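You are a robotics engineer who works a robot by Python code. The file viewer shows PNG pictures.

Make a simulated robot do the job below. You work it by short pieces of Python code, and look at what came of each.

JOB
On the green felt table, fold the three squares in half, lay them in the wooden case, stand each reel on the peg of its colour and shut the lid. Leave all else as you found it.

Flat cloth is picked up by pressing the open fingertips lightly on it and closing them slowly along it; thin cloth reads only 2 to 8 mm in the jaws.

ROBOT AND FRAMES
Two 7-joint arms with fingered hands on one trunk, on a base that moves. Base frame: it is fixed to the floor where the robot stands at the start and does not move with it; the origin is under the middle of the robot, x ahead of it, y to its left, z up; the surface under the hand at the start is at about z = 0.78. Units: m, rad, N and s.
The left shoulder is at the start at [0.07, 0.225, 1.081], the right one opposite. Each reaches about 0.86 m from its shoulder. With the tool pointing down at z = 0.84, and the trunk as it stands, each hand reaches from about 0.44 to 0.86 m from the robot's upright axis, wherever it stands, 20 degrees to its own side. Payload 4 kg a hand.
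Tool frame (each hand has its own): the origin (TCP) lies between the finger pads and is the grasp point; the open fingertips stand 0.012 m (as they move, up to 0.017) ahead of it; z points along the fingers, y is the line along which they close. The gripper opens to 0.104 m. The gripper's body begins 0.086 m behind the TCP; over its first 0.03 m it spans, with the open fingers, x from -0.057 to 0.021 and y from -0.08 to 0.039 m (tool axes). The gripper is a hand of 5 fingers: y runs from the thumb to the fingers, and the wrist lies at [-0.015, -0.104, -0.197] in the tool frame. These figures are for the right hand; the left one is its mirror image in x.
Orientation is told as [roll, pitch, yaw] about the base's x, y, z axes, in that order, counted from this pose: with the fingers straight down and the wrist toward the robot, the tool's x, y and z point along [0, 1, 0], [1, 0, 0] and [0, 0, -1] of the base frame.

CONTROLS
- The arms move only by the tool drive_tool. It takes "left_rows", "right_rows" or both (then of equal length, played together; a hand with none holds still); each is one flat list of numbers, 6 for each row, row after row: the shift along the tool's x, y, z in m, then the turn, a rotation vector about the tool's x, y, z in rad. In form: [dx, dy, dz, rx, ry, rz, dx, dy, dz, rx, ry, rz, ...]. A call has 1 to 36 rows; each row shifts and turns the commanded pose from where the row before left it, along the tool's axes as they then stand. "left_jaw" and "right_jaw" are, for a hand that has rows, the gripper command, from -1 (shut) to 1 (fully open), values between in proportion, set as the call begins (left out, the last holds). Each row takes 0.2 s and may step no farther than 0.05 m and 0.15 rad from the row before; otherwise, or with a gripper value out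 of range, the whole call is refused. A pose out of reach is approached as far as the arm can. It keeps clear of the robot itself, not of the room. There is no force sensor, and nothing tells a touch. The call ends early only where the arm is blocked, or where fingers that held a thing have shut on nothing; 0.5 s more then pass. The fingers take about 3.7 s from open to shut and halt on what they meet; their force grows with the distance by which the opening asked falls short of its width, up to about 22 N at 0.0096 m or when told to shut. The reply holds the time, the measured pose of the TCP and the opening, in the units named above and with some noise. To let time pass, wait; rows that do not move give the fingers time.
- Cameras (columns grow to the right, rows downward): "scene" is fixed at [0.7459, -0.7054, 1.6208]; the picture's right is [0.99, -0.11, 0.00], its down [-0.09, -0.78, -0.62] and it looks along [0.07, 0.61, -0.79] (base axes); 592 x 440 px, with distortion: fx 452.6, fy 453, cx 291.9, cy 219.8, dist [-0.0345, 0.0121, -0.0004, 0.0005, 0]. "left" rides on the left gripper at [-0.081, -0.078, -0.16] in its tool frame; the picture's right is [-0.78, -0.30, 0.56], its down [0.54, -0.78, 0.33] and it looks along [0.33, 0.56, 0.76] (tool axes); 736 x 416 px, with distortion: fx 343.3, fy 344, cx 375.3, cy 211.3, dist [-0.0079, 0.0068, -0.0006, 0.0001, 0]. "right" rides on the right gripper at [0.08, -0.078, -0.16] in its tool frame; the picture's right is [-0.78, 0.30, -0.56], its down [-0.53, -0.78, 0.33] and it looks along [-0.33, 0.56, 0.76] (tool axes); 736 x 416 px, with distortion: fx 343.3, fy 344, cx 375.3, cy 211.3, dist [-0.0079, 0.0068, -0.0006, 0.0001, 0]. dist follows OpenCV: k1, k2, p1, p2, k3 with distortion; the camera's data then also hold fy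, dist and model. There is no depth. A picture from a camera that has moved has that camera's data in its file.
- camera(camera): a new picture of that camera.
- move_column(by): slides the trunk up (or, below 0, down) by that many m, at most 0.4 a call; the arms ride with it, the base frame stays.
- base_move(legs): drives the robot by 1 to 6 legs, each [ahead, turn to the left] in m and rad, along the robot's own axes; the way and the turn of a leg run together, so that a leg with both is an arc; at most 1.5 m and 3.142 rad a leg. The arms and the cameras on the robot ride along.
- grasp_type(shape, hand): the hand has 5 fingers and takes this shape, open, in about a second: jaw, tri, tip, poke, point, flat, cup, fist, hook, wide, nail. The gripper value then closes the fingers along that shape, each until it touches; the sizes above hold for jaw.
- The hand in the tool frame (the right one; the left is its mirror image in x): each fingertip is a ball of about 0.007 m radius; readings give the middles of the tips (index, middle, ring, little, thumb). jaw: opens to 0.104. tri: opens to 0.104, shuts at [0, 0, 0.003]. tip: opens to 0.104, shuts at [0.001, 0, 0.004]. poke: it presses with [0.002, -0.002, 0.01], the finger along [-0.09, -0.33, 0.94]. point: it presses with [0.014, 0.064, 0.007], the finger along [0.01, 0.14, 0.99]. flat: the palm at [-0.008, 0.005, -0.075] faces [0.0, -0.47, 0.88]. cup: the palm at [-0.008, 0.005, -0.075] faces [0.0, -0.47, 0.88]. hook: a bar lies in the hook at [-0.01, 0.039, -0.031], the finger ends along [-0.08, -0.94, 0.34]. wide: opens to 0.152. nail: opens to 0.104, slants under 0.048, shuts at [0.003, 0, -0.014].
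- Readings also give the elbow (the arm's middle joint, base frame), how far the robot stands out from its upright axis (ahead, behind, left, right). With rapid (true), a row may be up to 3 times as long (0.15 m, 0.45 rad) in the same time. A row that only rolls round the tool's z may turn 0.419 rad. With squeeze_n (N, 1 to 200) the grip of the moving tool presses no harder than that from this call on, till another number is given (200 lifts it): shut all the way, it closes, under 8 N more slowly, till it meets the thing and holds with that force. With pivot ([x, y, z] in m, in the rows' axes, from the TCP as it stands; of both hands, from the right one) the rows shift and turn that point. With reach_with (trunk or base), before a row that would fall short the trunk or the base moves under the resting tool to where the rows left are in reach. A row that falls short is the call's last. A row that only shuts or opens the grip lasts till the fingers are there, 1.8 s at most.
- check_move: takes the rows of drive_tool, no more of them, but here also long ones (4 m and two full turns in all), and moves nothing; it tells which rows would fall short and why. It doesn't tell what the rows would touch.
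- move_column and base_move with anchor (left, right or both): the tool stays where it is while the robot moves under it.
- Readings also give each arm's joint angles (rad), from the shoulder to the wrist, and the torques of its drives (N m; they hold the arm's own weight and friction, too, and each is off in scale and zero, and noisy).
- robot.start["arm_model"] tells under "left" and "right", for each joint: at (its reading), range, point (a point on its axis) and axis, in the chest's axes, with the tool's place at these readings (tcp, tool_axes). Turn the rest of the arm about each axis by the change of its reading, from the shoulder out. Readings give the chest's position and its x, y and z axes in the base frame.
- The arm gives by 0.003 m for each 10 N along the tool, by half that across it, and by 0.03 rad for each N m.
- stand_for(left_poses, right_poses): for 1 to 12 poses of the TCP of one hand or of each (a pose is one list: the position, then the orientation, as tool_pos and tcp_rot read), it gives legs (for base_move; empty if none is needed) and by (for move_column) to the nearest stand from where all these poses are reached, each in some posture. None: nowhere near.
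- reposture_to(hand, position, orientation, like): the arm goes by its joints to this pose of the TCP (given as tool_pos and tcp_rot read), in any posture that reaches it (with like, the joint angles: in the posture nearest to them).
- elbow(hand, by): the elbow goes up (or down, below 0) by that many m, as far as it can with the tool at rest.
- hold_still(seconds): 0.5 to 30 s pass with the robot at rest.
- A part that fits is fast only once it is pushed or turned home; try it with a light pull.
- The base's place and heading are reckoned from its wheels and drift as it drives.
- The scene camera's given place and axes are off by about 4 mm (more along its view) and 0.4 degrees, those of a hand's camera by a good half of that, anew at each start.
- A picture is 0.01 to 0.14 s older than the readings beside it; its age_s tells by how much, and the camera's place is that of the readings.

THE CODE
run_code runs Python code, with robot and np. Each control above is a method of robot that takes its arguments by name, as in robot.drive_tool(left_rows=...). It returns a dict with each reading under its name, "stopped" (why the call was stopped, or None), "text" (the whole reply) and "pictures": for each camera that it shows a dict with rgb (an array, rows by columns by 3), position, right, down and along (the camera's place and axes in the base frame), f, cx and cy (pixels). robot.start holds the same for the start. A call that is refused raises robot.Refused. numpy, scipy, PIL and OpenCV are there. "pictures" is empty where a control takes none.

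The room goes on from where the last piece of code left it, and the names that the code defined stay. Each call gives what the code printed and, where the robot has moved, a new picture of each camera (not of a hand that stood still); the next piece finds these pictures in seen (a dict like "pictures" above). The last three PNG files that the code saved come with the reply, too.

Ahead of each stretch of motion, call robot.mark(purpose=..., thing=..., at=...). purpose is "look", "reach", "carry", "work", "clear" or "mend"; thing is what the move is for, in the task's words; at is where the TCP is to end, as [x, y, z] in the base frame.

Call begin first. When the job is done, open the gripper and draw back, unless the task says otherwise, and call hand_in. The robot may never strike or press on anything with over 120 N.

Request:
begin()

```text
The code runs in /workdir/runs/start0.
time_s: 0.0
left_tool_pos: [0.5034, 0.075, 0.9813]
left_tcp_rot: [-0.002, 0.002, 0.0]
left_gripper_width: 0.1035
left_shape: jaw
left_fingertips: [[-0.0064, 0.0579, 0.0039], [0.0115, 0.0584, 0.0044], [0.028, 0.0605, 0.0001], [0.0437, 0.0571, -0.0185], [0.0005, -0.059, 0.0028]]
left_joint angles: [1.567, 0.56, -1.241, 2.042, 1.065, -1.765, 1.34]
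left_joint torques: [14.49, 0.96, 7.57, -0.7, -0.88, 0.2, 0.07]
left_elbow: [0.36, 0.384, 1.086]
right_tool_pos: [0.4248, -0.3143, 0.9668]
right_tcp_rot: [0.0, 0.0, 0.0]
right_gripper_width: 0.1037
right_shape: jaw
right_fingertips: [[0.0061, 0.0578, 0.0026], [-0.0104, 0.0598, 0.0038], [-0.0283, 0.0582, -0.0001], [-0.0432, 0.0564, -0.0187], [0.0002, -0.0592, 0.0013]]
right_joint angles: [0.675, 1.283, -0.229, 2.353, -1.913, 1.637, -2.334]
right_joint torques: [8.8, 7.11, 5.9, -0.52, -0.62, -0.52, -0.06]
right_elbow: [0.147, -0.54, 1.016]
trunk travel left (down, up): [-0.576, 0.364]
robot x, y, heading: [-0.0001, 0.0017, 0.001]
stands out: [0.58, 0.27, 0.46, 0.62]
chest position: [0.0002, -0.0001, 1.0807]
chest axes: [[1.0, 0.0, -0.0002], [0.0, 1.0, 0.0001], [0.0002, -0.0001, 1.0]]
at 0 s; pictures: scene, right, left
```

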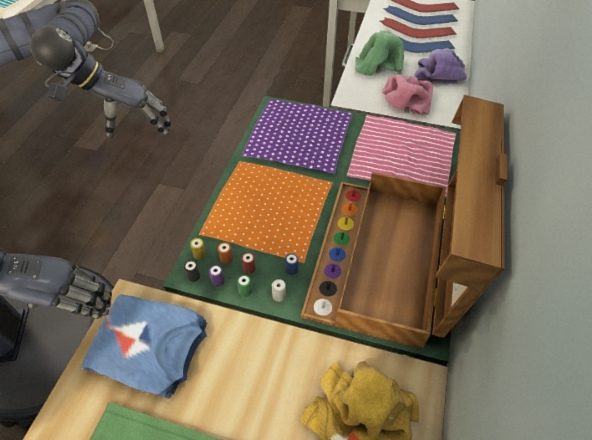

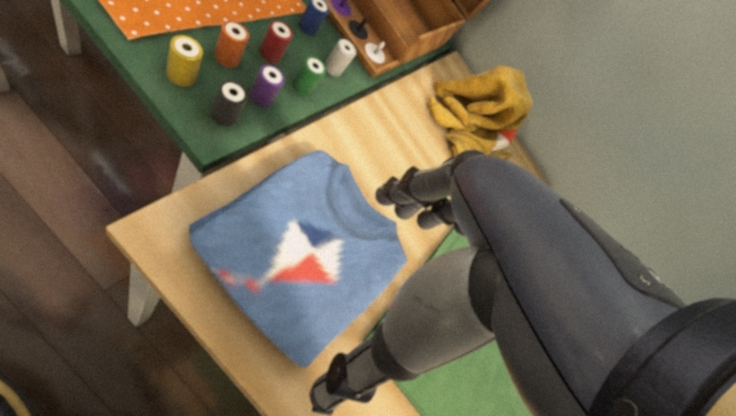

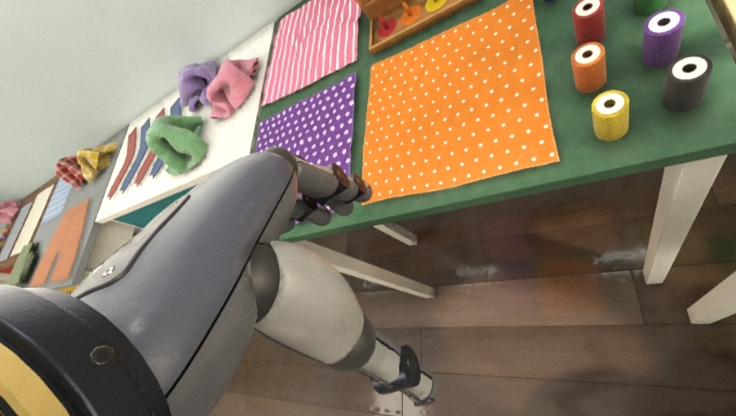

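```python
import numpy as np, cv2, json
from PIL import Image
S=robot.start
print(S.keys())
for k,p in S['pictures'].items():
    print(k,{a:(b if a!='rgb' else b.shape) for a,b in p.items()})
print(json.dumps(S['arm_model'],default=str)[:3000])
def save(p,name,scale=2,crop=None):
    im=p['rgb'] if isinstance(p,dict) else p
    if crop: 
        x0,y0,x1,y1=crop; im=im[y0:y1,x0:x1]
    im=cv2.resize(np.ascontiguousarray(im),None,fx=scale,fy=scale,interpolation=cv2.INTER_CUBIC)
    Image.fromarray(im).save(name)
P0=S['pictures']
save(P0['scene'],'s.png',4,(150,80,530,380))
save(P0['left'],'l.png',2)
save(P0['right'],'r.png',2)
```

```text
dict_keys(['stopped', 'text', 'time_s', 'left_tool_pos', 'left_tcp_rot', 'left_gripper_width', 'left_shape', 'left_fingertips', 'left_joint angles', 'left_joint torques', 'left_elbow', 'right_tool_pos', 'right_tcp_rot', 'right_gripper_width', 'right_shape', 'right_fingertips', 'right_joint angles', 'right_joint torques', 'right_elbow', 'trunk travel left (down, up)', 'robot x, y, heading', 'stands out', 'chest position', 'chest axes', 'pictures', 'arm_model'])
scene {'position': array([ 0.7459, -0.7054,  1.6208]), 'right': array([ 0.9939, -0.1103,  0.    ]), 'down': array([-0.0869, -0.7829, -0.616 ]), 'along': array([ 0.0679,  0.6123, -0.7877]), 'f': 452.6, 'cx': 291.9, 'cy': 219.8, 'fy': 453.0, 'dist': array([-0.0345,  0.0121, -0.0004,  0.0005,  0.    ]), 'model': 'radial', 'age_s': 0.107, 'rgb': (440, 592, 3)}
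right {'position': array([ 0.3468, -0.2341,  1.1281]), 'right': array([ 0.2968, -0.7768,  0.5555]), 'down': array([-0.7767, -0.5348, -0.3329]), 'along': array([ 0.5556, -0.3327, -0.762 ]), 'f': 343.3, 'cx': 375.3, 'cy': 211.3, 'fy': 344.0, 'dist': array([-0.0079,  0.0068, -0.0006,  0.0001,  0.    ]), 'model': 'radial', 'age_s': 0.045, 'rgb': (416, 736, 3)}
left {'position': array([ 0.4249, -0.0049,  1.141 ]), 'right': array([-0.2963, -0.7761, -0.5568]), 'down': array([-0.7777,  0.5344, -0.3311]), 'along': array([ 0.5544,  0.3349, -0.7618]), 'f': 343.3, 'cx': 375.3, 'cy': 211.3, 'fy': 344.0, 'dist': array([-0.0079,  0.0068, -0.0006,  0.0001,  0.    ]), 'model': 'radial', 'age_s': 0.038, 'rgb': (416, 736, 3)}
{"left": {"at": [1.56783, 0.56025, -1.24041, 2.04256, 1.06535, -1.76383, 1.34076], "range": [[-1.15192, 2.96706], [-0.40143, 2.56563], [-2.56563, 2.56563], [0.03491, 2.51327], [-2.86234, 2.86234], [-2.00713, 2.00713], [-3.00197, 3.00197]], "point": [[0.0698, 0.1551, 0.0001], [0.0698, 0.2251, 0.0001], [0.1537, 0.2777, -0.0002], [0.3594, 0.3845, 0.0057], [0.3854, 0.2919, 0.0373], [0.3988, 0.0905, 0.0982], [0.4319, 0.0905, 0.0542]], "axis": [[0.0, -1.0, 0.0001], [0.0028, 0.0001, 1.0], [-0.8471, -0.5314, 0.0024], [0.1697, -0.2749, -0.9464], [-0.0636, 0.9553, -0.2889], [-0.7782, -0.2287, -0.5848], [-0.6009, 0.001, 0.7993]], "slides": [false, false, false, false, false, false, false], "tcp": [0.5031, 0.0753, -0.0992], "tool_axes": [[0.0, 1.0, -0.0012], [1.0, 0.0, -0.0011], [-0.0011, -0.0012, -1.0]]}, "right": {"at": [0.67492, 1.28229, -0.22899, 2.35183, -1.91323, 1.63694, -2.33403], "range": [[-1.15192, 2.96706], [-0.40143, 2.56563], [-2.56563, 2.56563], [0.03491, 2.51327], [-2.86234, 2.86234], [-2.00713, 2.00713], [-3.00197, 3.00197]], "point": [[0.0698, -0.1549, 0.0001],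 [0.0698, -0.2249, 0.0001], [0.0874, -0.3198, -0.0219], [0.1464, -0.54, -0.0644], [0.2123, -0.4812, -0.015], [0.3201, -0.3292, 0.0837], [0.3532, -0.3292, 0.0397]], "axis": [[0.0, -1.0, 0.0001], [-0.7807, -0.0001, -0.6249], [0.1778, -0.9587, -0.2221], [-0.4062, -0.2771, 0.8708], [0.5113, 0.7209, 0.4679], [-0.577, 0.6914, -0.4347], [0.6017, -0.0001, -0.7987]], "slides": [false, false, false, false, false, false, false], "tcp": [0.4245, -0.3142, -0.1136], "tool_axes": [[0.0003, 1.0, 0.0002], [1.0, -0.0003, -0.0001], [-0.0001, 0.0002, -1.0]]}}
at 0 s; pictures: s.png, l.png, r.png
```

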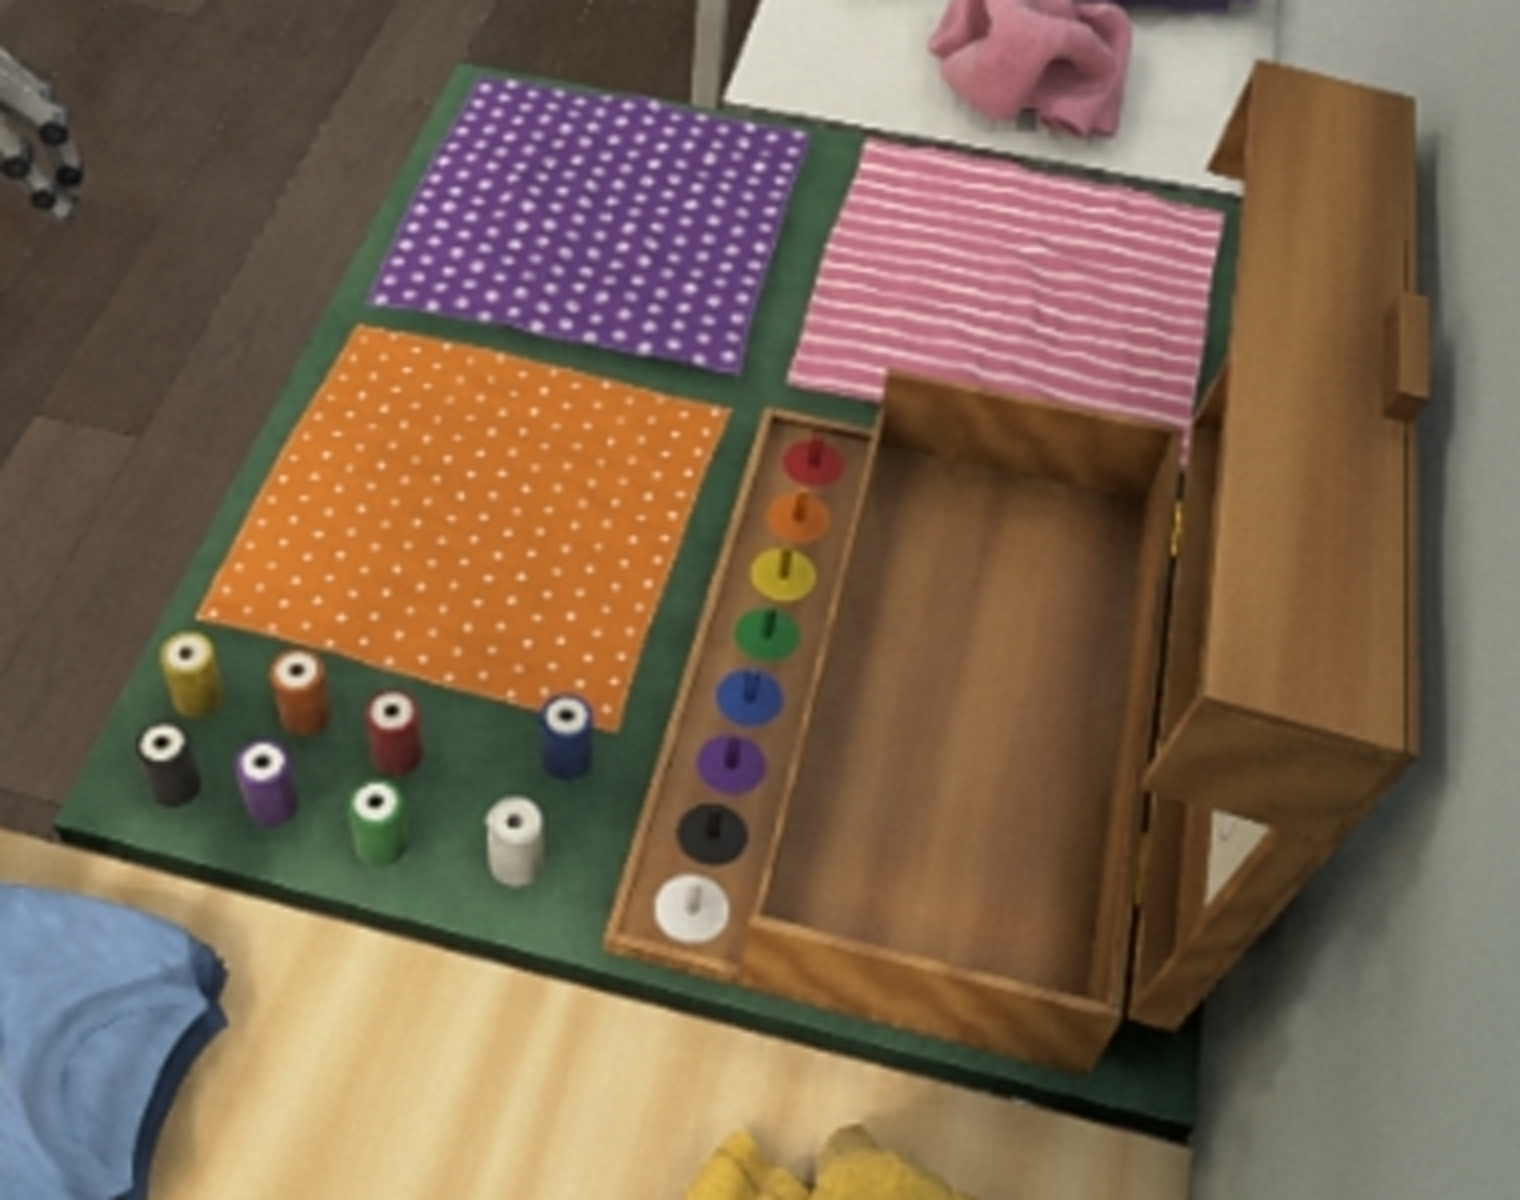

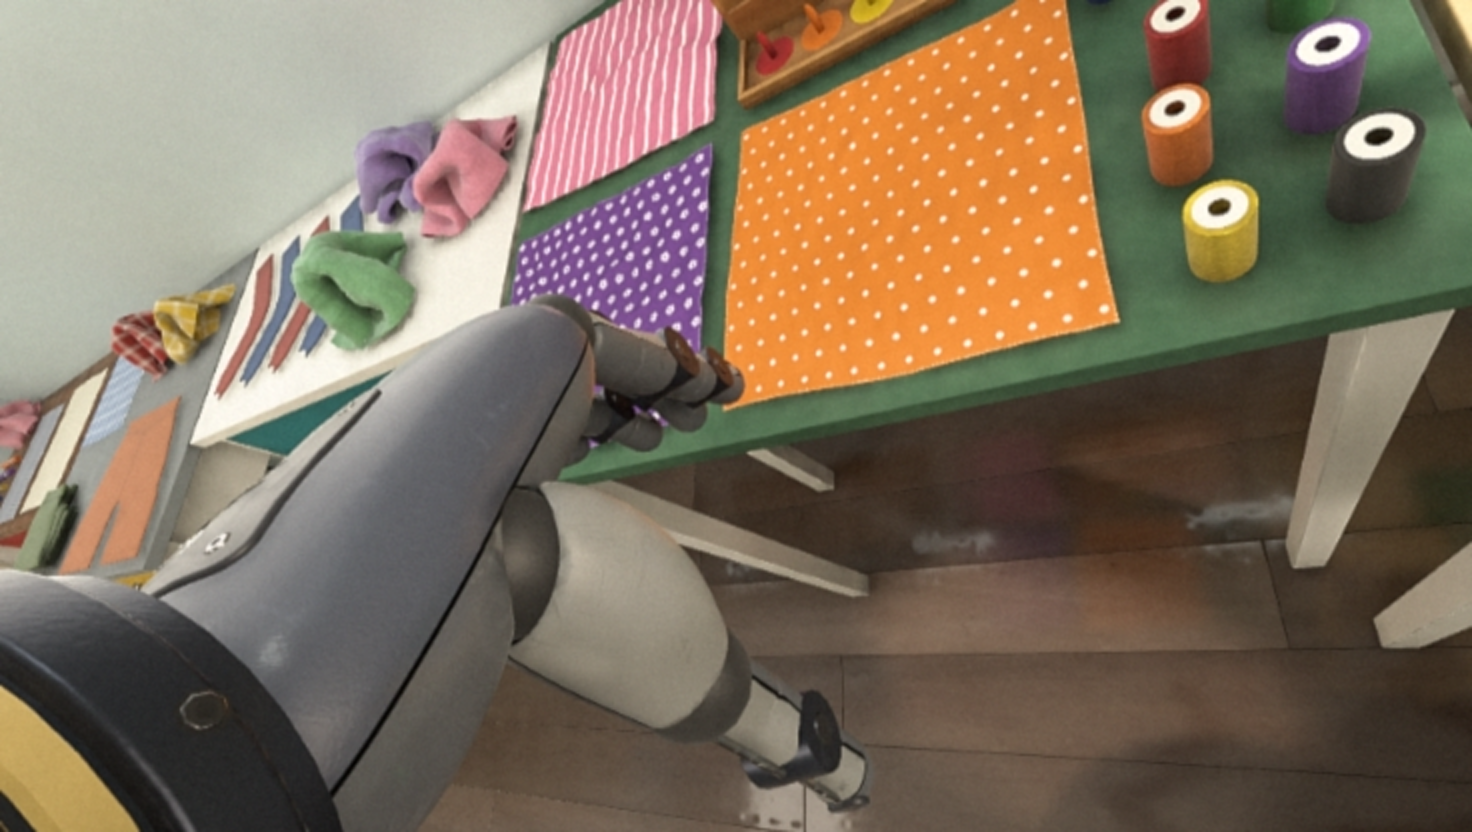

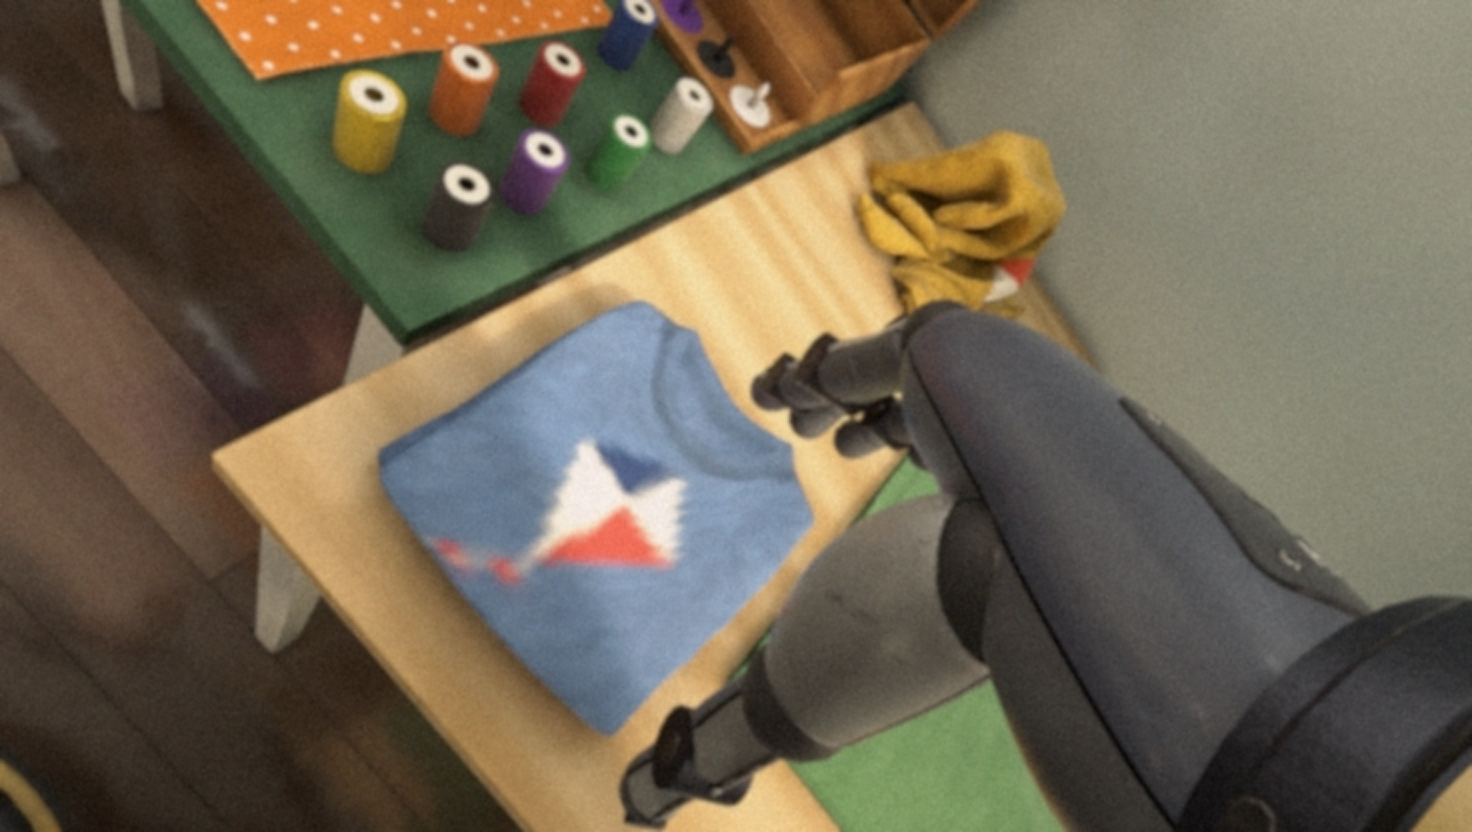

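```python
def Kof(p): return np.array([[p['f'],0,p['cx']],[0,p.get('fy',p['f']),p['cy']],[0,0,1.]])
def Rof(p):
    R=np.array([p['right'],p['down'],p['along']],float)
    u,s,vt=np.linalg.svd(R); return u@vt
def ray(p,uv):
    n=cv2.undistortPoints(np.array([[uv]],float),Kof(p),np.array(p['dist'],float))[0,0]
    d=Rof(p).T@np.array([n[0],n[1],1.]); return np.array(p['position'],float),d/np.linalg.norm(d)
def onz(p,uv,z):
    o,d=ray(p,uv); return o+d*(z-o[2])/d[2]
def proj(p,X):
    X=np.atleast_2d(np.array(X,float)); c=(X-p['position'])@Rof(p).T
    uv,_=cv2.projectPoints(c,np.zeros(3),np.zeros(3),Kof(p),np.array(p['dist'],float)); return uv[:,0].squeeze()
def tri(*obs):
    A=np.zeros((3,3));b=np.zeros(3)
    for p,uv in obs:
        o,d=ray(p,uv);M=np.eye(3)-np.outer(d,d);A+=M;b+=M@o
    X=np.linalg.solve(A,b)
    return X,[np.round(proj(p,X)-np.array(uv),1) for p,uv in obs]
np.set_printoptions(precision=4,suppress=True,linewidth=160)
def sc(u,v,x0=150,y0=80,s=4): return (x0+(u+.5)/s-.5,y0+(v+.5)/s-.5)
def h(u,v,s=2): return ((u+.5)/s-.5,(v+.5)/s-.5)
s0,l0,r0=P0['scene'],P0['left'],P0['right']
pts={'yellow':[(186,653),(1219,206),(374,95)],'orange':[(297,670),(1177,107),(471,62)],'red':[(392,711),(1176,14),(562,61)],
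'black':[(162,743),(1379,136),(467,185)],'purple':[(262,762),(1327,44),(545,150)],'green':[(375,802),None,(630,132)],'white':[(514,821),None,(694,95)],'blue':[(566,715),None,(639,9)],
'oNR':[(196,619),(1118,322),(259,79)],'oNL':[(358,325),(724,408),None],'oFL':[(732,409),(742,131),None],'oFR':[(617,731),None,(611,23)],
'pFR':[(741,376),(711,144),None],'kNR':[(787,383),(714,123),None],'kNL':[(866,139),(524,210),None],'tNR':[(55,824),None,(407,333)],
'trayNL':[(767,408),(740,95),None],'trayNR':[(606,940),None,(748,143)],'wallFR':[(752,917),None,(838,70)],'wallBR':[(1119,1012),None,(929,38)]}
for k,(a,b,c) in pts.items():
    obs=[(s0,sc(*a))]
    if b: obs.append((l0,h(*b)))
    if c: obs.append((r0,h(*c)))
    print(k,*tri(*obs))
```

```text
yellow [ 0.605  -0.1181  0.8206] [array([ 1.4, -2.1]), array([4.5, 2.4]), array([2.4, 1.8])]
orange [ 0.6641 -0.1366  0.8214] [array([ 1. , -2.1]), array([3.2, 2.1]), array([2.2, 1.8])]
red [ 0.7135 -0.1684  0.8209] [array([ 1.1, -2. ]), array([3.2, 1.9]), array([1.5, 1.2])]
black [ 0.5934 -0.1749  0.8197] [array([ 1.4, -1.9]), array([4.5, 2.1]), array([1.8, 1.5])]
purple [ 0.6455 -0.1924  0.8205] [array([ 1.5, -2. ]), array([4.4, 1.7]), array([1.4, 1.5])]
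green [ 0.7006 -0.2235  0.8199] [array([ 0.4, -1.5]), array([0.8, 2.6])]
white [ 0.77   -0.2427  0.8209] [array([ 0.4, -1.5]), array([0.7, 2.5])]
blue [ 0.8029 -0.182   0.8207] [array([ 0.3, -1.5]), array([0.8, 2.6])]
oNR [ 0.6031 -0.0636  0.7789] [array([ 1.4, -2.2]), array([4.3, 2. ]), array([2.2, 2. ])]
oNL [0.7045 0.1625 0.7833] [array([ 0.7, -2. ]), array([3.9, 0.8])]
oFL [0.9357 0.0602 0.7837] [array([ 0.6, -1.8]), array([2.8, 0.6])]
oFR [ 0.833  -0.1661  0.7757] [array([ 0.3, -1.5]), array([0.8, 2.5])]
pFR [0.9461 0.0875 0.7859] [array([ 0.7, -2.3]), array([3.5, 0.7])]
kNR [0.9743 0.0793 0.7824] [array([ 0.5, -1.7]), array([2.5, 0.5])]
kNL [1.0713 0.3007 0.7932] [array([ 0.2, -1.8]), array([2.5, 0.3])]
tNR [ 0.5264 -0.1909  0.7724] [array([ 0.6, -1.1]), array([1. , 2.4])]
trayNL [0.9539 0.0449 0.7986] [array([ 0.6, -1.8]), array([2.7, 0.6])]
trayNR [ 0.8112 -0.297   0.7897] [array([ 0.6, -2. ]), array([0.7, 2.8])]
wallFR [ 0.8764 -0.3211  0.8475] [array([ 0.6, -2.1]), array([0.5, 2.8])]
wallBR [ 1.0344 -0.3882  0.8482] [array([ 0.4, -1.8]), array([0.3, 2. ])]
at 0 s; pictures: none, as the robot has not moved
```

```python
from scipy.spatial.transform import Rotation as Ro
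from scipy.optimize import least_squares
# average several pictures to lower the grain
def grab(cam,n=4):
    ps=[robot.camera(camera=cam)['pictures'][cam] for _ in range(n)]
    p=dict(ps[0]); p['rgb']=np.mean([q['rgb'].astype(float) for q in ps],0).round().astype(np.uint8)
    for k in('position','right','down','along'): p[k]=np.mean([q[k] for q in ps],0)
    return p
s0=grab('scene',6); l0=grab('left',4); r0=grab('right',6)
save(s0,'s.png',6,(290,85,520,355))
save(r0,'r.png',5,(280,0,510,110))
save(l0,'l.png',5,(240,0,500,120))
for p in (s0,l0,r0): print(p['position'],p['along'])
```

```text
[ 0.7459 -0.7054  1.6208] [ 0.0679  0.6123 -0.7877]
[ 0.4249 -0.0049  1.141 ] [ 0.5544  0.3349 -0.7618]
[ 0.3468 -0.2341  1.1281] [ 0.5556 -0.3327 -0.762 ]
at 0 s; pictures: s.png, r.png, l.png
```

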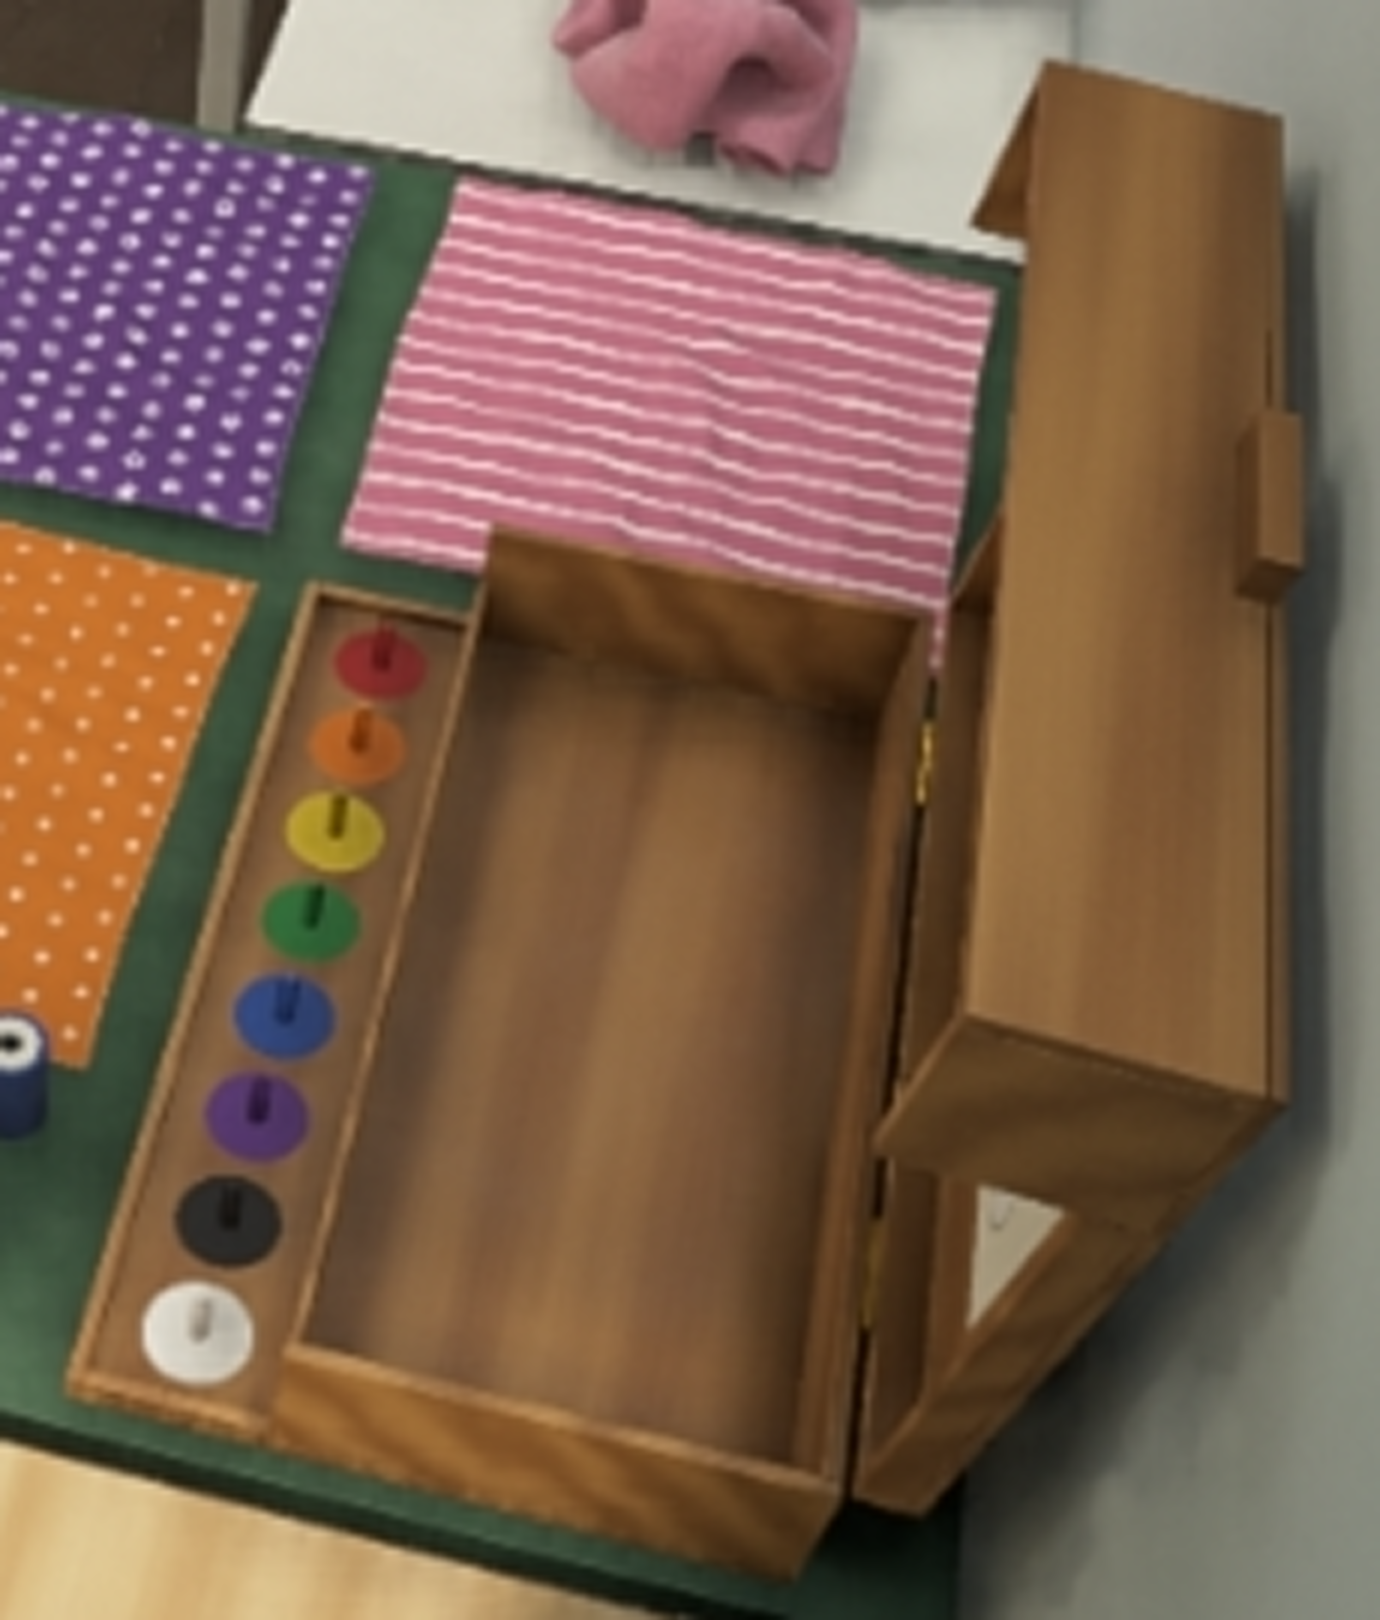

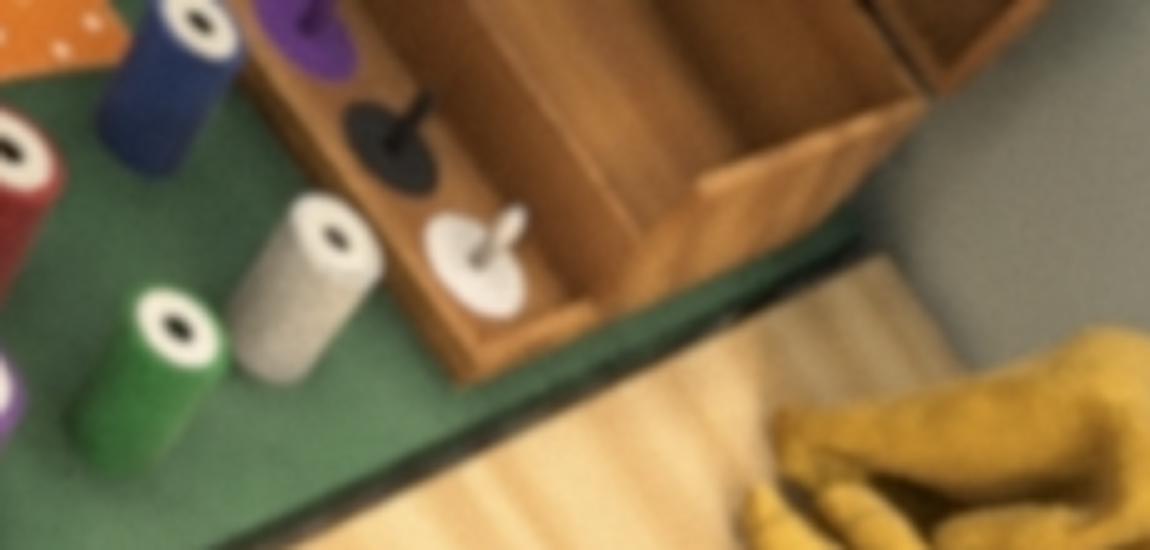

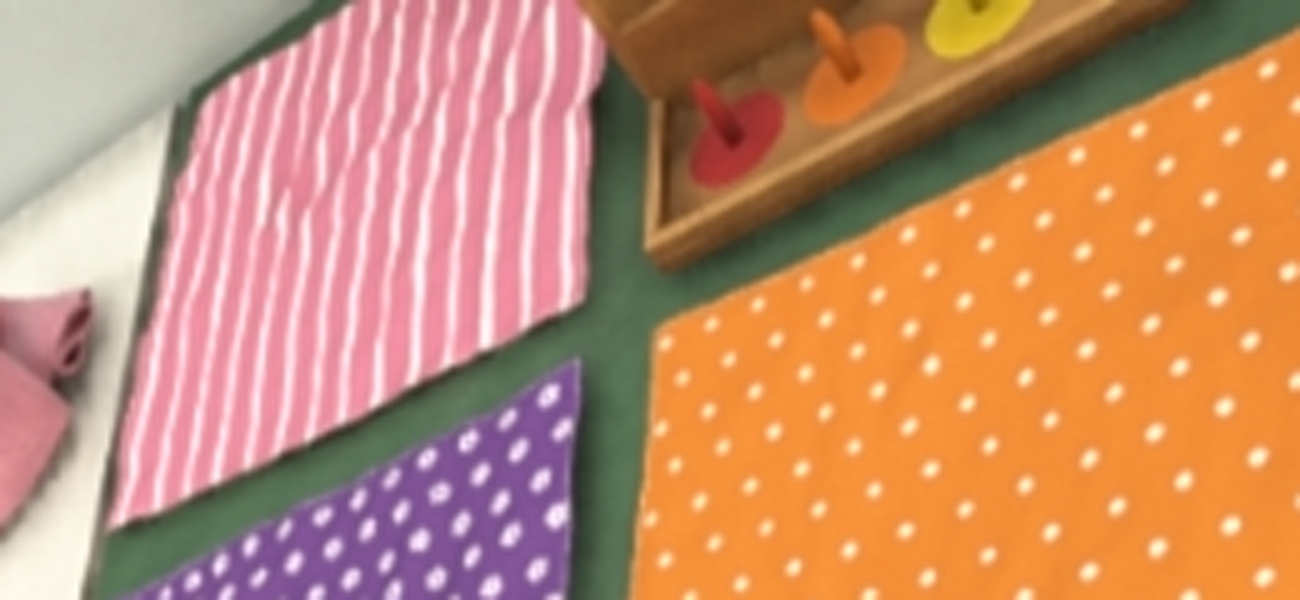

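```python
def corr(p,x,own=True):
    q=dict(p); R=Rof(p); R2=Ro.from_rotvec(x[3:6]).as_matrix()@R
    q['right'],q['down'],q['along']=R2; q['position']=np.array(p['position'])+R.T@x[:3]; return q
names=list(pts); X0=[]
for k in names:
    a,b,c=pts[k]; obs=[(s0,sc(*a))]+([(l0,h(*b))] if b else [])+([(r0,h(*c))] if c else []); X0.append(tri(*obs)[0])
reelsN=['yellow','orange','red','black','purple','green','white','blue']
def res(x):
    cs=[corr(p,x[6*i:6*i+6]) for i,p in enumerate((s0,l0,r0))]; X=x[18:].reshape(-1,3); r=[]
    for k,Xi in zip(names,X):
        a,b,c=pts[k]; w=3 if k in reelsN else 1.2
        r+=list(w*(proj(cs[0],Xi)-sc(*a)))
        if b: r+=list(w*(proj(cs[1],Xi)-h(*b)))
        if c: r+=list(w*(proj(cs[2],Xi)-h(*c)))
    z=X[:8,2]; r+=list((z-z.mean())/0.0002)
    z=X[8:12,2]; r+=list((z-z.mean())/0.001)
    for i,(a,b) in enumerate(((.003,.0045),(.0016,.0028),(.0016,.0028))):
        r+=list(x[6*i:6*i+3]/a)+list(x[6*i+3:6*i+6]/b)
    return np.array(r)
o=least_squares(res,np.r_[np.zeros(18),np.ravel(X0)],x_scale=0.003)
print(o.cost,o.x[:18].reshape(3,6))
CX={'scene':o.x[:6],'left':o.x[6:12],'right':o.x[12:18]}
XS=dict(zip(names,o.x[18:].reshape(-1,3)))
for k in names: print(k,XS[k])
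s0c=corr(s0,CX['scene'])
d=XS['trayNL']-XS['trayNR']; print('case yaw',np.degrees(np.arctan2(-d[0],d[1])))
ZT=XS['oNR'][2]-0.002
for nm,uv in {'tNL':(463,63),'tNR':(55,824),'tFR':(1190,1122)}.items(): print(nm,onz(s0c,sc(*uv),ZT))
```

```text
12.589240112082388 [[ 0.0006 -0.0019 -0.0006 -0.0039 -0.0026 -0.0016]
 [ 0.0007  0.0013 -0.001   0.0031 -0.0031  0.0016]
 [ 0.0003 -0.001   0.0012  0.0012 -0.0009 -0.0022]]
yellow [ 0.6056 -0.1171  0.822 ]
orange [ 0.6647 -0.1358  0.8222]
red [ 0.7139 -0.1676  0.822 ]
black [ 0.5934 -0.1738  0.822 ]
purple [ 0.6459 -0.1913  0.822 ]
green [ 0.7025 -0.222   0.822 ]
white [ 0.7725 -0.2412  0.8221]
blue [ 0.8055 -0.1807  0.8221]
oNR [ 0.6042 -0.0625  0.78  ]
oNL [0.7073 0.1681 0.7801]
oFL [0.94   0.0643 0.7803]
oFR [ 0.8342 -0.1654  0.7794]
pFR [0.9498 0.0918 0.7841]
kNR [0.9778 0.0831 0.7801]
kNL [1.078  0.3086 0.7888]
tNR [ 0.5284 -0.1895  0.7753]
trayNL [0.9571 0.0484 0.7968]
trayNR [ 0.8131 -0.2954  0.7916]
wallFR [ 0.8784 -0.3198  0.8492]
wallBR [ 1.0362 -0.3875  0.8497]
case yaw -22.72457793103891
tNL [0.797  0.4444 0.778 ]
tNR [ 0.5294 -0.1901  0.778 ]
tFR [ 1.0802 -0.4172  0.778 ]
at 0 s; pictures: none, as the robot has not moved
```

```python
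TH=np.radians(-22.7); U=np.array([np.cos(TH),np.sin(TH),0]); V=np.array([-np.sin(TH),np.cos(TH),0]); Z=np.array([0,0,1.])
RT=np.array([U,V,Z]).T
def toT(X): return np.array(X)@RT
def toB(X): return np.array(X)@RT.T
def s6(u,v): return sc(u,v,290,85,6)
for k in names: print(k,toT(XS[k]))
for nm,uv in {'tNL':(463,63),'tNR':(55,824),'tFR':(1190,1122),'pNL':(478,80),'pFL':(808,131),'pNR':(367,303),'pFR':(741,376),'kNL':(866,139),'kFL':(1224,214),'kNR':(787,383)}.items(): print(nm,toT(onz(s0c,sc(*uv),0.780)))
pegs_px={'red':(380,664),'orange':(358,747),'yellow':(335,832),'green':(311,922),'blue':(285,1017),'purple':(257,1116),'black':(229,1221),'white':(198,1332)}
for k,uv in pegs_px.items(): print('peg',k,toT(onz(s0c,s6(*uv),0.786)))
l0c=corr(l0,CX['left']); r0c=corr(r0,CX['right'])
def l5(u,v): return sc(u,v,240,0,5)
def r5(u,v): return sc(u,v,280,0,5)
for nm,obs in {'reddisc':[(s0c,s6(380,664)),(l0c,l5(737,140))],'ordisc':[(s0c,s6(358,747)),(l0c,l5(856,73))],'whdisc':[(s0c,s6(198,1332)),(r0c,r5(475,265))],'bkdisc':[(s0c,s6(229,1221)),(r0c,r5(391,148))],
 'redtip':[(s0c,s6(384,624)),(l0c,l5(701,84))],'ortip':[(s0c,s6(364,710)),(l0c,l5(820,15))],'whtip':[(s0c,s6(204,1304)),(r0c,r5(519,212))],
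 'frontwallR':[(s0c,s6(298,1345)),(r0c,r5(640,235))],'lidbackR':[(s0c,s6(856,1500)),(r0c,r5(940,95))]}.items():
    X,e=tri(*obs); print(nm,toT(X),e)
def onv(p,uv,v):
    o,d=ray(p,uv); return o+d*(v-o@V)/(d@V)
vR=toT(XS['wallFR'])[1]-0.002; vL=toT(XS['trayNL'])[1]
for nm,uv in {'lidFrontBotR':(966,1012),'lidFrontTopR':(1288,1104),'skirtR':(873,1142),'notchR':(1063,1208),'lidBackBotR':(854,1505),'lidBackTopR':(922,1517),'caseBackBotR':(797,1578),'caseBackTopR':(838,1483),'trayBotR':(68,1392)}.items(): print(nm,toT(onv(s0c,s6(*uv),vR)))
for nm,uv in {'lidFrontBotL':(1048,60),'lidFrontTopL':(1284,117),'skirtL':(972,222),'wallFL':(492,522),'wallBL':(935,610)}.items(): print(nm,toT(onv(s0c,s6(*uv),vL)))
def topview(p,z,u0=0.5,u1=1.25,v0=-0.05,v1=0.8,res=0.0008):
    us=np.arange(u1,u0,-res); vs=np.arange(v1,v0,-res); UU,VV=np.meshgrid(us,vs,indexing='ij')
    X=toB(np.stack([UU,VV,np.full_like(UU,z)],-1).reshape(-1,3))
    c=(X-p['position'])@Rof(p).T; x=c[:,0]/c[:,2]; y=c[:,1]/c[:,2]; k1,k2,p1,p2,k3=p['dist']; r2=x*x+y*y
    xd=x*(1+k1*r2+k2*r2*r2)+2*p1*x*y+p2*(r2+2*x*x); yd=y*(1+k1*r2+k2*r2*r2)+p1*(r2+2*y*y)+2*p2*x*y
    mx=(p['f']*xd+p['cx']); my=(p['fy']*yd+p['cy']); mx[c[:,2]<0.01]=-10
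    im=cv2.remap(np.ascontiguousarray(p['rgb']),mx.reshape(UU.shape).astype('f4'),my.reshape(UU.shape).astype('f4'),cv2.INTER_CUBIC)
    g=im.copy()
    for u in np.arange(np.ceil(u0*20)/20,u1,.05):
        r=int(round((u1-u)/res)); cv2.line(g,(0,r),(g.shape[1],r),(255,255,255),1); cv2.putText(im,'%.2f'%u,(2,r-2),0,.45,(255,255,0),1)
    for v in np.arange(np.ceil(v0*20)/20,v1,.05):
        r=int(round((v1-v)/res)); cv2.line(g,(r,0),(r,g.shape[0]),(255,255,255),1); cv2.putText(im,'%.2f'%v,(r+2,12),0,.45,(255,255,0),1)
    return (im*.75+g*.25).astype(np.uint8)
Image.fromarray(topview(s0c,0.78)).save('top.png')
```

```text
yellow [0.6039 0.1257 0.822 ]
orange [0.6656 0.1312 0.8222]
red [0.7233 0.1209 0.822 ]
black [0.6145 0.0687 0.822 ]
purple [0.6697 0.0728 0.822 ]
green [0.7337 0.0663 0.822 ]
white [0.8057 0.0755 0.8221]
blue [0.8129 0.1442 0.8221]
oNR [0.5815 0.1755 0.78  ]
oNL [0.5876 0.428  0.7801]
oFL [0.8424 0.422  0.7803]
oFR [0.8334 0.1693 0.7794]
pFR [0.8408 0.4513 0.7841]
kNR [0.87   0.4541 0.7801]
kNL [0.8754 0.7007 0.7888]
tNR [0.5606 0.0291 0.7753]
trayNL [0.8643 0.414  0.7968]
trayNR [0.8641 0.0412 0.7916]
wallFR [0.9338 0.044  0.8492]
wallBR [1.1054 0.0424 0.8497]
tNL [0.5648 0.715  0.78  ]
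tNR [0.5627 0.028  0.78  ]
tFR [1.157 0.031 0.78 ]
pNL [0.5821 0.6983 0.78  ]
pFL [0.8322 0.7088 0.78  ]
pNR [0.5854 0.4488 0.78  ]
pFR [0.8402 0.4528 0.78  ]
kNL [0.8746 0.7118 0.78  ]
kFL [1.1311 0.7023 0.78  ]
kNR [0.87  0.455 0.78 ]
peg red [0.9001 0.3876 0.786 ]
peg orange [0.9004 0.3417 0.786 ]
peg yellow [0.9005 0.297  0.786 ]
peg green [0.9008 0.252  0.786 ]
peg blue [0.9009 0.2068 0.786 ]
peg purple [0.9006 0.1621 0.786 ]
peg black [0.9009 0.1172 0.786 ]
peg white [0.9008 0.0723 0.786 ]
reddisc [0.9002 0.3857 0.7882] [array([ 0., -0.]), array([0., 0.])]
ordisc [0.9006 0.34   0.7883] [array([ 0. , -0.1]), array([0.1, 0. ])]
whdisc [0.9009 0.0709 0.7877] [array([-0.1,  0.2]), array([-0.1, -0.3])]
bkdisc [0.9011 0.1159 0.7877] [array([-0. ,  0.1]), array([-0. , -0.2])]
redtip [0.8993 0.3844 0.8131] [array([-0. ,  0.1]), array([-0.1, -0. ])]
ortip [0.9007 0.3399 0.8117] [array([ 0.1, -0.2]), array([0.3, 0.1])]
whtip [0.9021 0.0703 0.8113] [array([ 0.1, -0.2]), array([0.1, 0.3])]
frontwallR [0.9356 0.0506 0.8241] [array([-0.8,  2.9]), array([-0.7, -3.8])]
lidbackR [1.1103 0.0388 0.8527] [array([ 0.1, -0.3]), array([0. , 0.3])]
lidFrontBotR [1.0761 0.042  1.096 ]
lidFrontTopR [1.1519 0.042  1.089 ]
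skirtR [1.0696 0.042  1.0349]
notchR [1.1195 0.042  1.0257]
lidBackBotR [1.1119 0.042  0.8418]
lidBackTopR [1.1316 0.042  0.8452]
caseBackBotR [1.108  0.042  0.7828]
caseBackTopR [1.1043 0.042  0.8531]
trayBotR [0.8633 0.042  0.7784]
lidFrontBotL [1.0754 0.414  1.1009]
lidFrontTopL [1.1495 0.414  1.0953]
skirtL [1.0696 0.414  1.0347]
wallFL [0.9326 0.414  0.8522]
wallBL [1.1047 0.414  0.8538]
at 0 s; pictures: top.png
```

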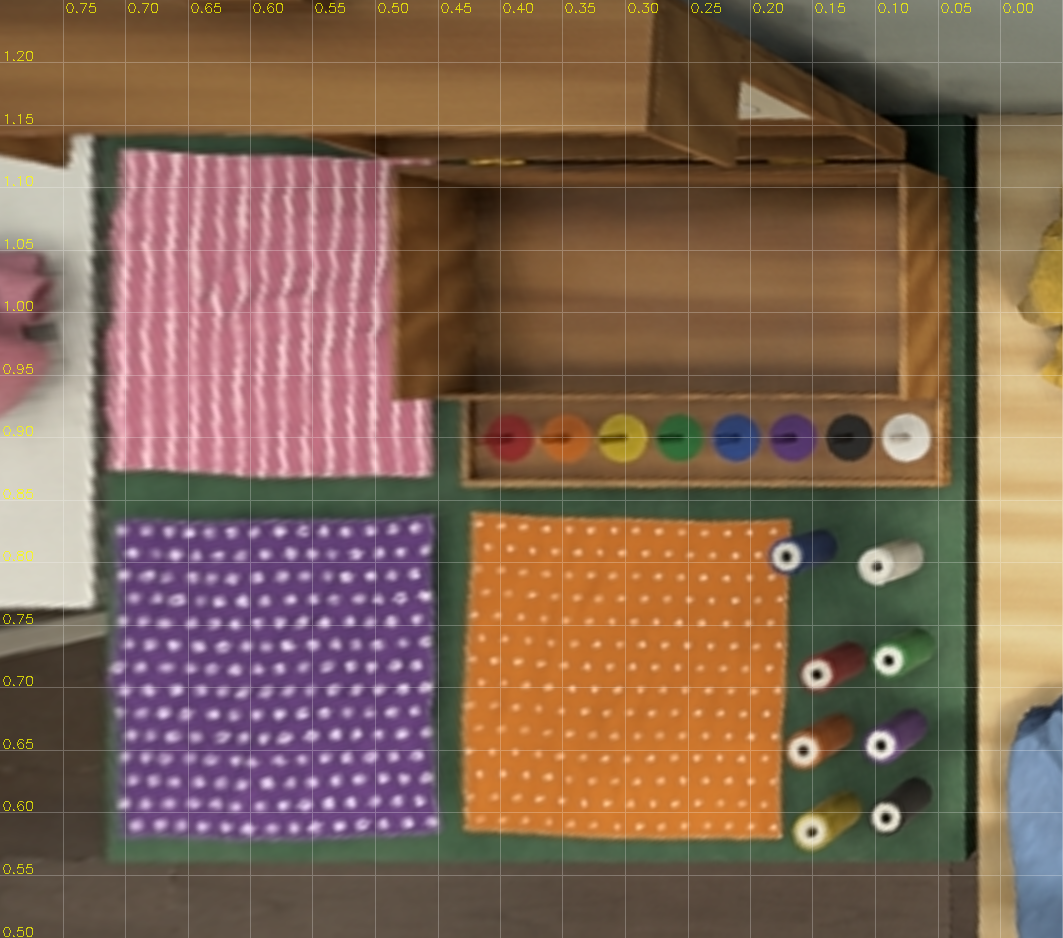

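```python
R0=np.array([[0,1,0],[1,0,0],[0,0,-1.]]).T
def Rrpy(rpy): return Ro.from_euler('xyz',rpy).as_matrix()@R0
def rpyR(R): return Ro.from_matrix(R@R0.T).as_euler('xyz')
def RTool(yaw=0,pitch=0,roll=0): # degrees, in table axes; pitch>0: fingers point away from the robot
    return Ro.from_euler('z',TH+np.radians(yaw)).as_matrix()@Ro.from_euler('y',-np.radians(pitch)).as_matrix()@Ro.from_euler('x',np.radians(roll)).as_matrix()@R0
def pose(u,v,z,**k): return list(map(float,toB([u,v,z])))+list(map(float,rpyR(RTool(**k))))
def sf(L,R):
    kw={}
    if L: kw['left_poses']=L
    if R: kw['right_poses']=R
    r=robot.stand_for(**kw); print(r['text']); return r
z=0.79
r=sf([pose(.60,.40,z),pose(.83,.40,z),pose(.6,.68,z),pose(.83,.68,z)],[pose(.60,.2,z),pose(.83,.2,z),pose(.6,.48,z),pose(.83,.48,z)])
r=sf([pose(.60,.40,z),pose(.6,.68,z),pose(1.11,.68,z),pose(1.06,.33,.92)],[pose(.60,.2,z),pose(.6,.48,z),pose(1.11,.49,z),pose(1.06,.13,.92)])
r=sf([pose(.72,.40,z),pose(.72,.68,z),pose(1.11,.68,z),pose(1.06,.33,.92)],[pose(.72,.2,z),pose(.72,.48,z),pose(1.11,.49,z),pose(1.06,.13,.92)])
print('woodcorner',toT(onz(r0c,h(214,456),0.78)), 'leg far left',toT(onz(s0c,(160,52),0)),'white leg',toT(onz(s0c,(326,105),0.2)))
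print('legs green',toT(onz(l0c,h(1305,567),0)),toT(onz(l0c,h(866,595),0)),'wood leg',toT(onz(l0c,h(1385,645),0)),toT(onz(r0c,h(272,650),0)))
save(s0,'s.png',2)
```

```text
legs: [[0.0, 0.321], [0.4743, 0.0], [0.0, -0.321]]
by: 0.2
legs: None
by: None
legs: [[0.0, 0.244], [0.6185, 0.0], [0.0, -0.506]]
by: 0.2
woodcorner [0.4598 0.0161 0.78  ] leg far left [-0.607   1.9606  0.    ] white leg [0.6088 1.4666 0.2   ]
legs green [0.5763 0.0589 0.    ] [0.5776 0.6795 0.    ] wood leg [0.4787 0.0044 0.    ] [ 0.4753 -0.0223  0.    ]
at 0 s; pictures: scene, s.png
```

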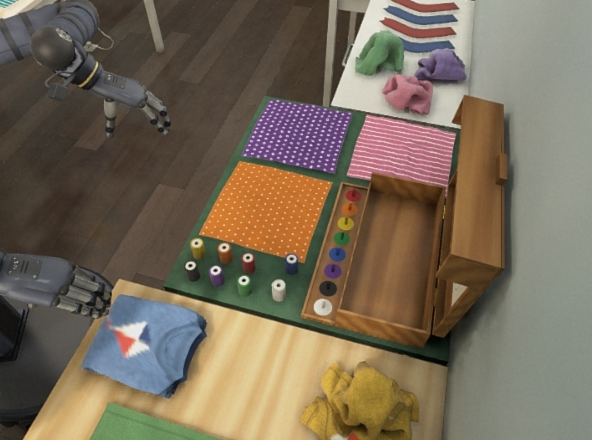

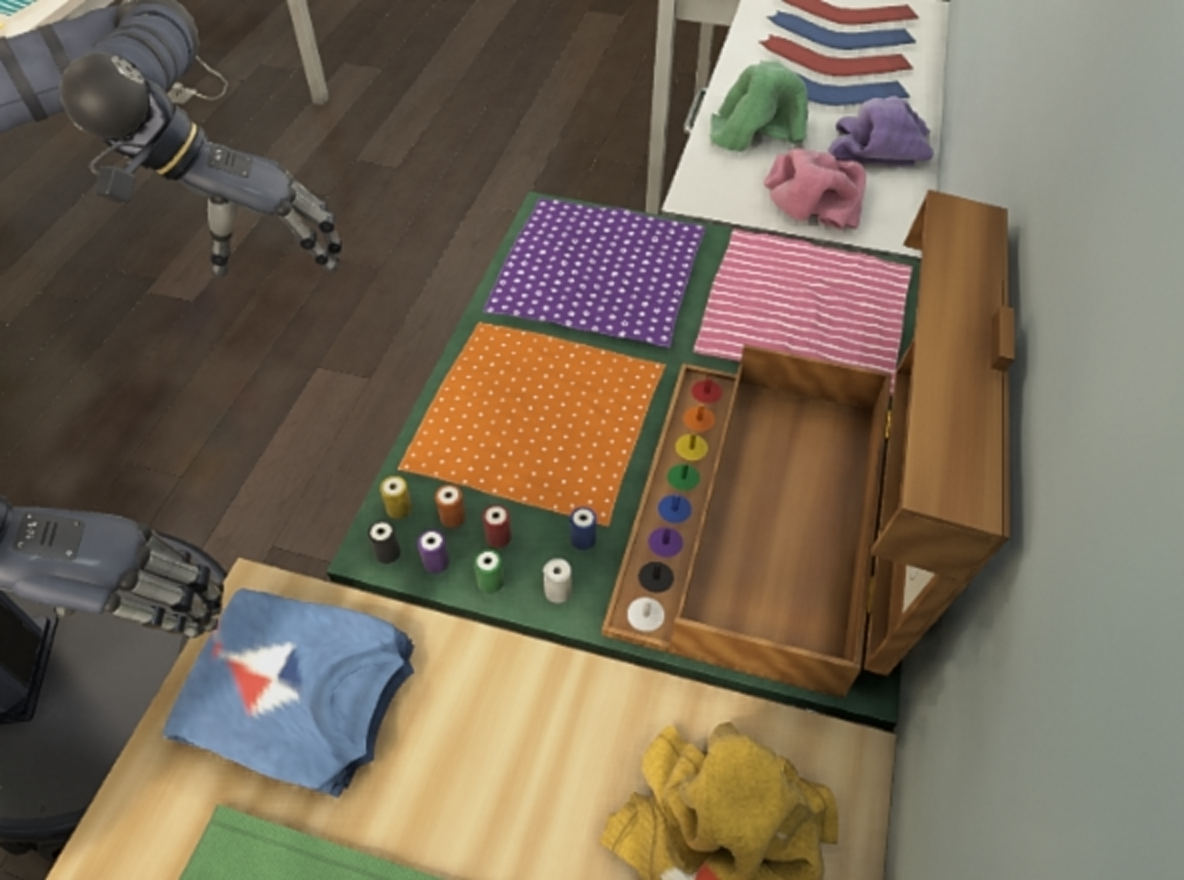

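```python
AM=S['arm_model']
def fk(side,q,full=False):
    m=AM[side]; R=np.eye(3); t=np.zeros(3); P=[];A=[]
    for i in range(7):
        a=np.array(m['axis'][i],float); a/=np.linalg.norm(a); p=np.array(m['point'][i])
        P.append(R@p+t); A.append(R@a)
        Ri=Ro.from_rotvec(a*(q[i]-m['at'][i])).as_matrix(); t=t+R@(p-Ri@p); R=R@Ri
    x=R@np.array(m['tcp'])+t; Rt=R@np.array(m['tool_axes']).T
    return (x,Rt,np.array(P),np.array(A)) if full else (x,Rt)
def ik(side,x,R,q0,n=60):
    q=np.array(q0,float); rg=np.array(AM[side]['range']); mid=rg.mean(1); half=(rg[:,1]-rg[:,0])/2
    for it in range(n):
        p,Rt,P,A=fk(side,q,True); e=np.r_[x-p,0.3*Ro.from_matrix(R@Rt.T).as_rotvec()]
        J=np.vstack([np.cross(A,p-P).T,0.3*A.T]); Jp=J.T@np.linalg.inv(J@J.T+1e-4*np.eye(6))
        g=-((q-mid)/half)**5*0.15*(it<n-10)
        dq=Jp@e+(np.eye(7)-Jp@J)@g; dq*=min(1,0.3/(np.abs(dq).max()+1e-9)); q=np.clip(q+dq,rg[:,0]+.02,rg[:,1]-.02)
    p,Rt=fk(side,q); return q,np.linalg.norm(x-p),np.linalg.norm(Ro.from_matrix(R@Rt.T).as_rotvec())
def test(side,stand,uvz,q0=None,**k):
    su,sv,hd,cz=stand; Rb=Ro.from_euler('z',TH+np.radians(hd)).as_matrix(); c=toB([su,sv,cz])
    q,e,er=ik(side,Rb.T@(toB(uvz)-c),Rb.T@RTool(**k),AM[side]['at'] if q0 is None else q0)
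    P=fk(side,q,True)[2]; return q,e,er,toT(Rb@P[3]+c)
for side in('left','right'): print(side,[np.round(np.linalg.norm(np.array(AM[side]['point'][a])-AM[side]['point'][b]),3) for a,b in((1,3),(3,5),(5,6))])
for cz in (1.0,1.08,1.18,1.28):
  for side,sg in(('left',1),('right',-1)):
    for dv in (-0.1,0.1,0.3):
        ok=[]
        for du in np.arange(.26,.92,.04):
            q,e,er,el=test(side,(0,0,0,cz),[du,sg*dv,0.79]); ok.append('#' if e<.002 and er<.01 else '.')
        print(cz,side,dv,''.join(ok))
print(np.arange(.26,.92,.04))
for z in(0.15,0.25,0.35): print(z,[np.linalg.norm(onz(s0c,h(*uv),z)[:2]).round(3) for uv in((218,570),(195,545),(60,835))])
```

```text
left [np.float64(0.331), np.float64(0.311), np.float64(0.055)]
right [np.float64(0.331), np.float64(0.311), np.float64(0.055)]
1.0 left -0.1 ############.....
1.0 left 0.1 ....##########...
1.0 left 0.3 ....##########...
1.0 right -0.1 ############.....
1.0 right 0.1 ....##########...
1.0 right 0.3 ....##########...
1.08 left -0.1 ############.....
1.08 left 0.1 ...###########...
1.08 left 0.3 ...###########...
1.08 right -0.1 ############.....
1.08 right 0.1 ...###########...
1.08 right 0.3 ...###########...
1.18 left -0.1 .##########......
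1.18 left 0.1 .############....
1.18 left 0.3 .#############...
1.18 right -0.1 ###########......
1.18 right 0.1 ...##########....
1.18 right 0.3 ...##########....
1.28 left -0.1 ##########.......
1.28 left 0.1 ############.....
1.28 left 0.3 #############....
1.28 right -0.1 ##########.......
1.28 right 0.1 ......######.....
1.28 right 0.3 ......######.....
[0.26 0.3  0.34 0.38 0.42 0.46 0.5  0.54 0.58 0.62 0.66 0.7  0.74 0.78 0.82 0.86 0.9 ]
0.15 [np.float64(0.273), np.float64(0.301), np.float64(0.239)]
0.25 [np.float64(0.256), np.float64(0.263), np.float64(0.271)]
0.35 [np.float64(0.26), np.float64(0.246), np.float64(0.312)]
at 0 s; pictures: none, as the robot has not moved
```

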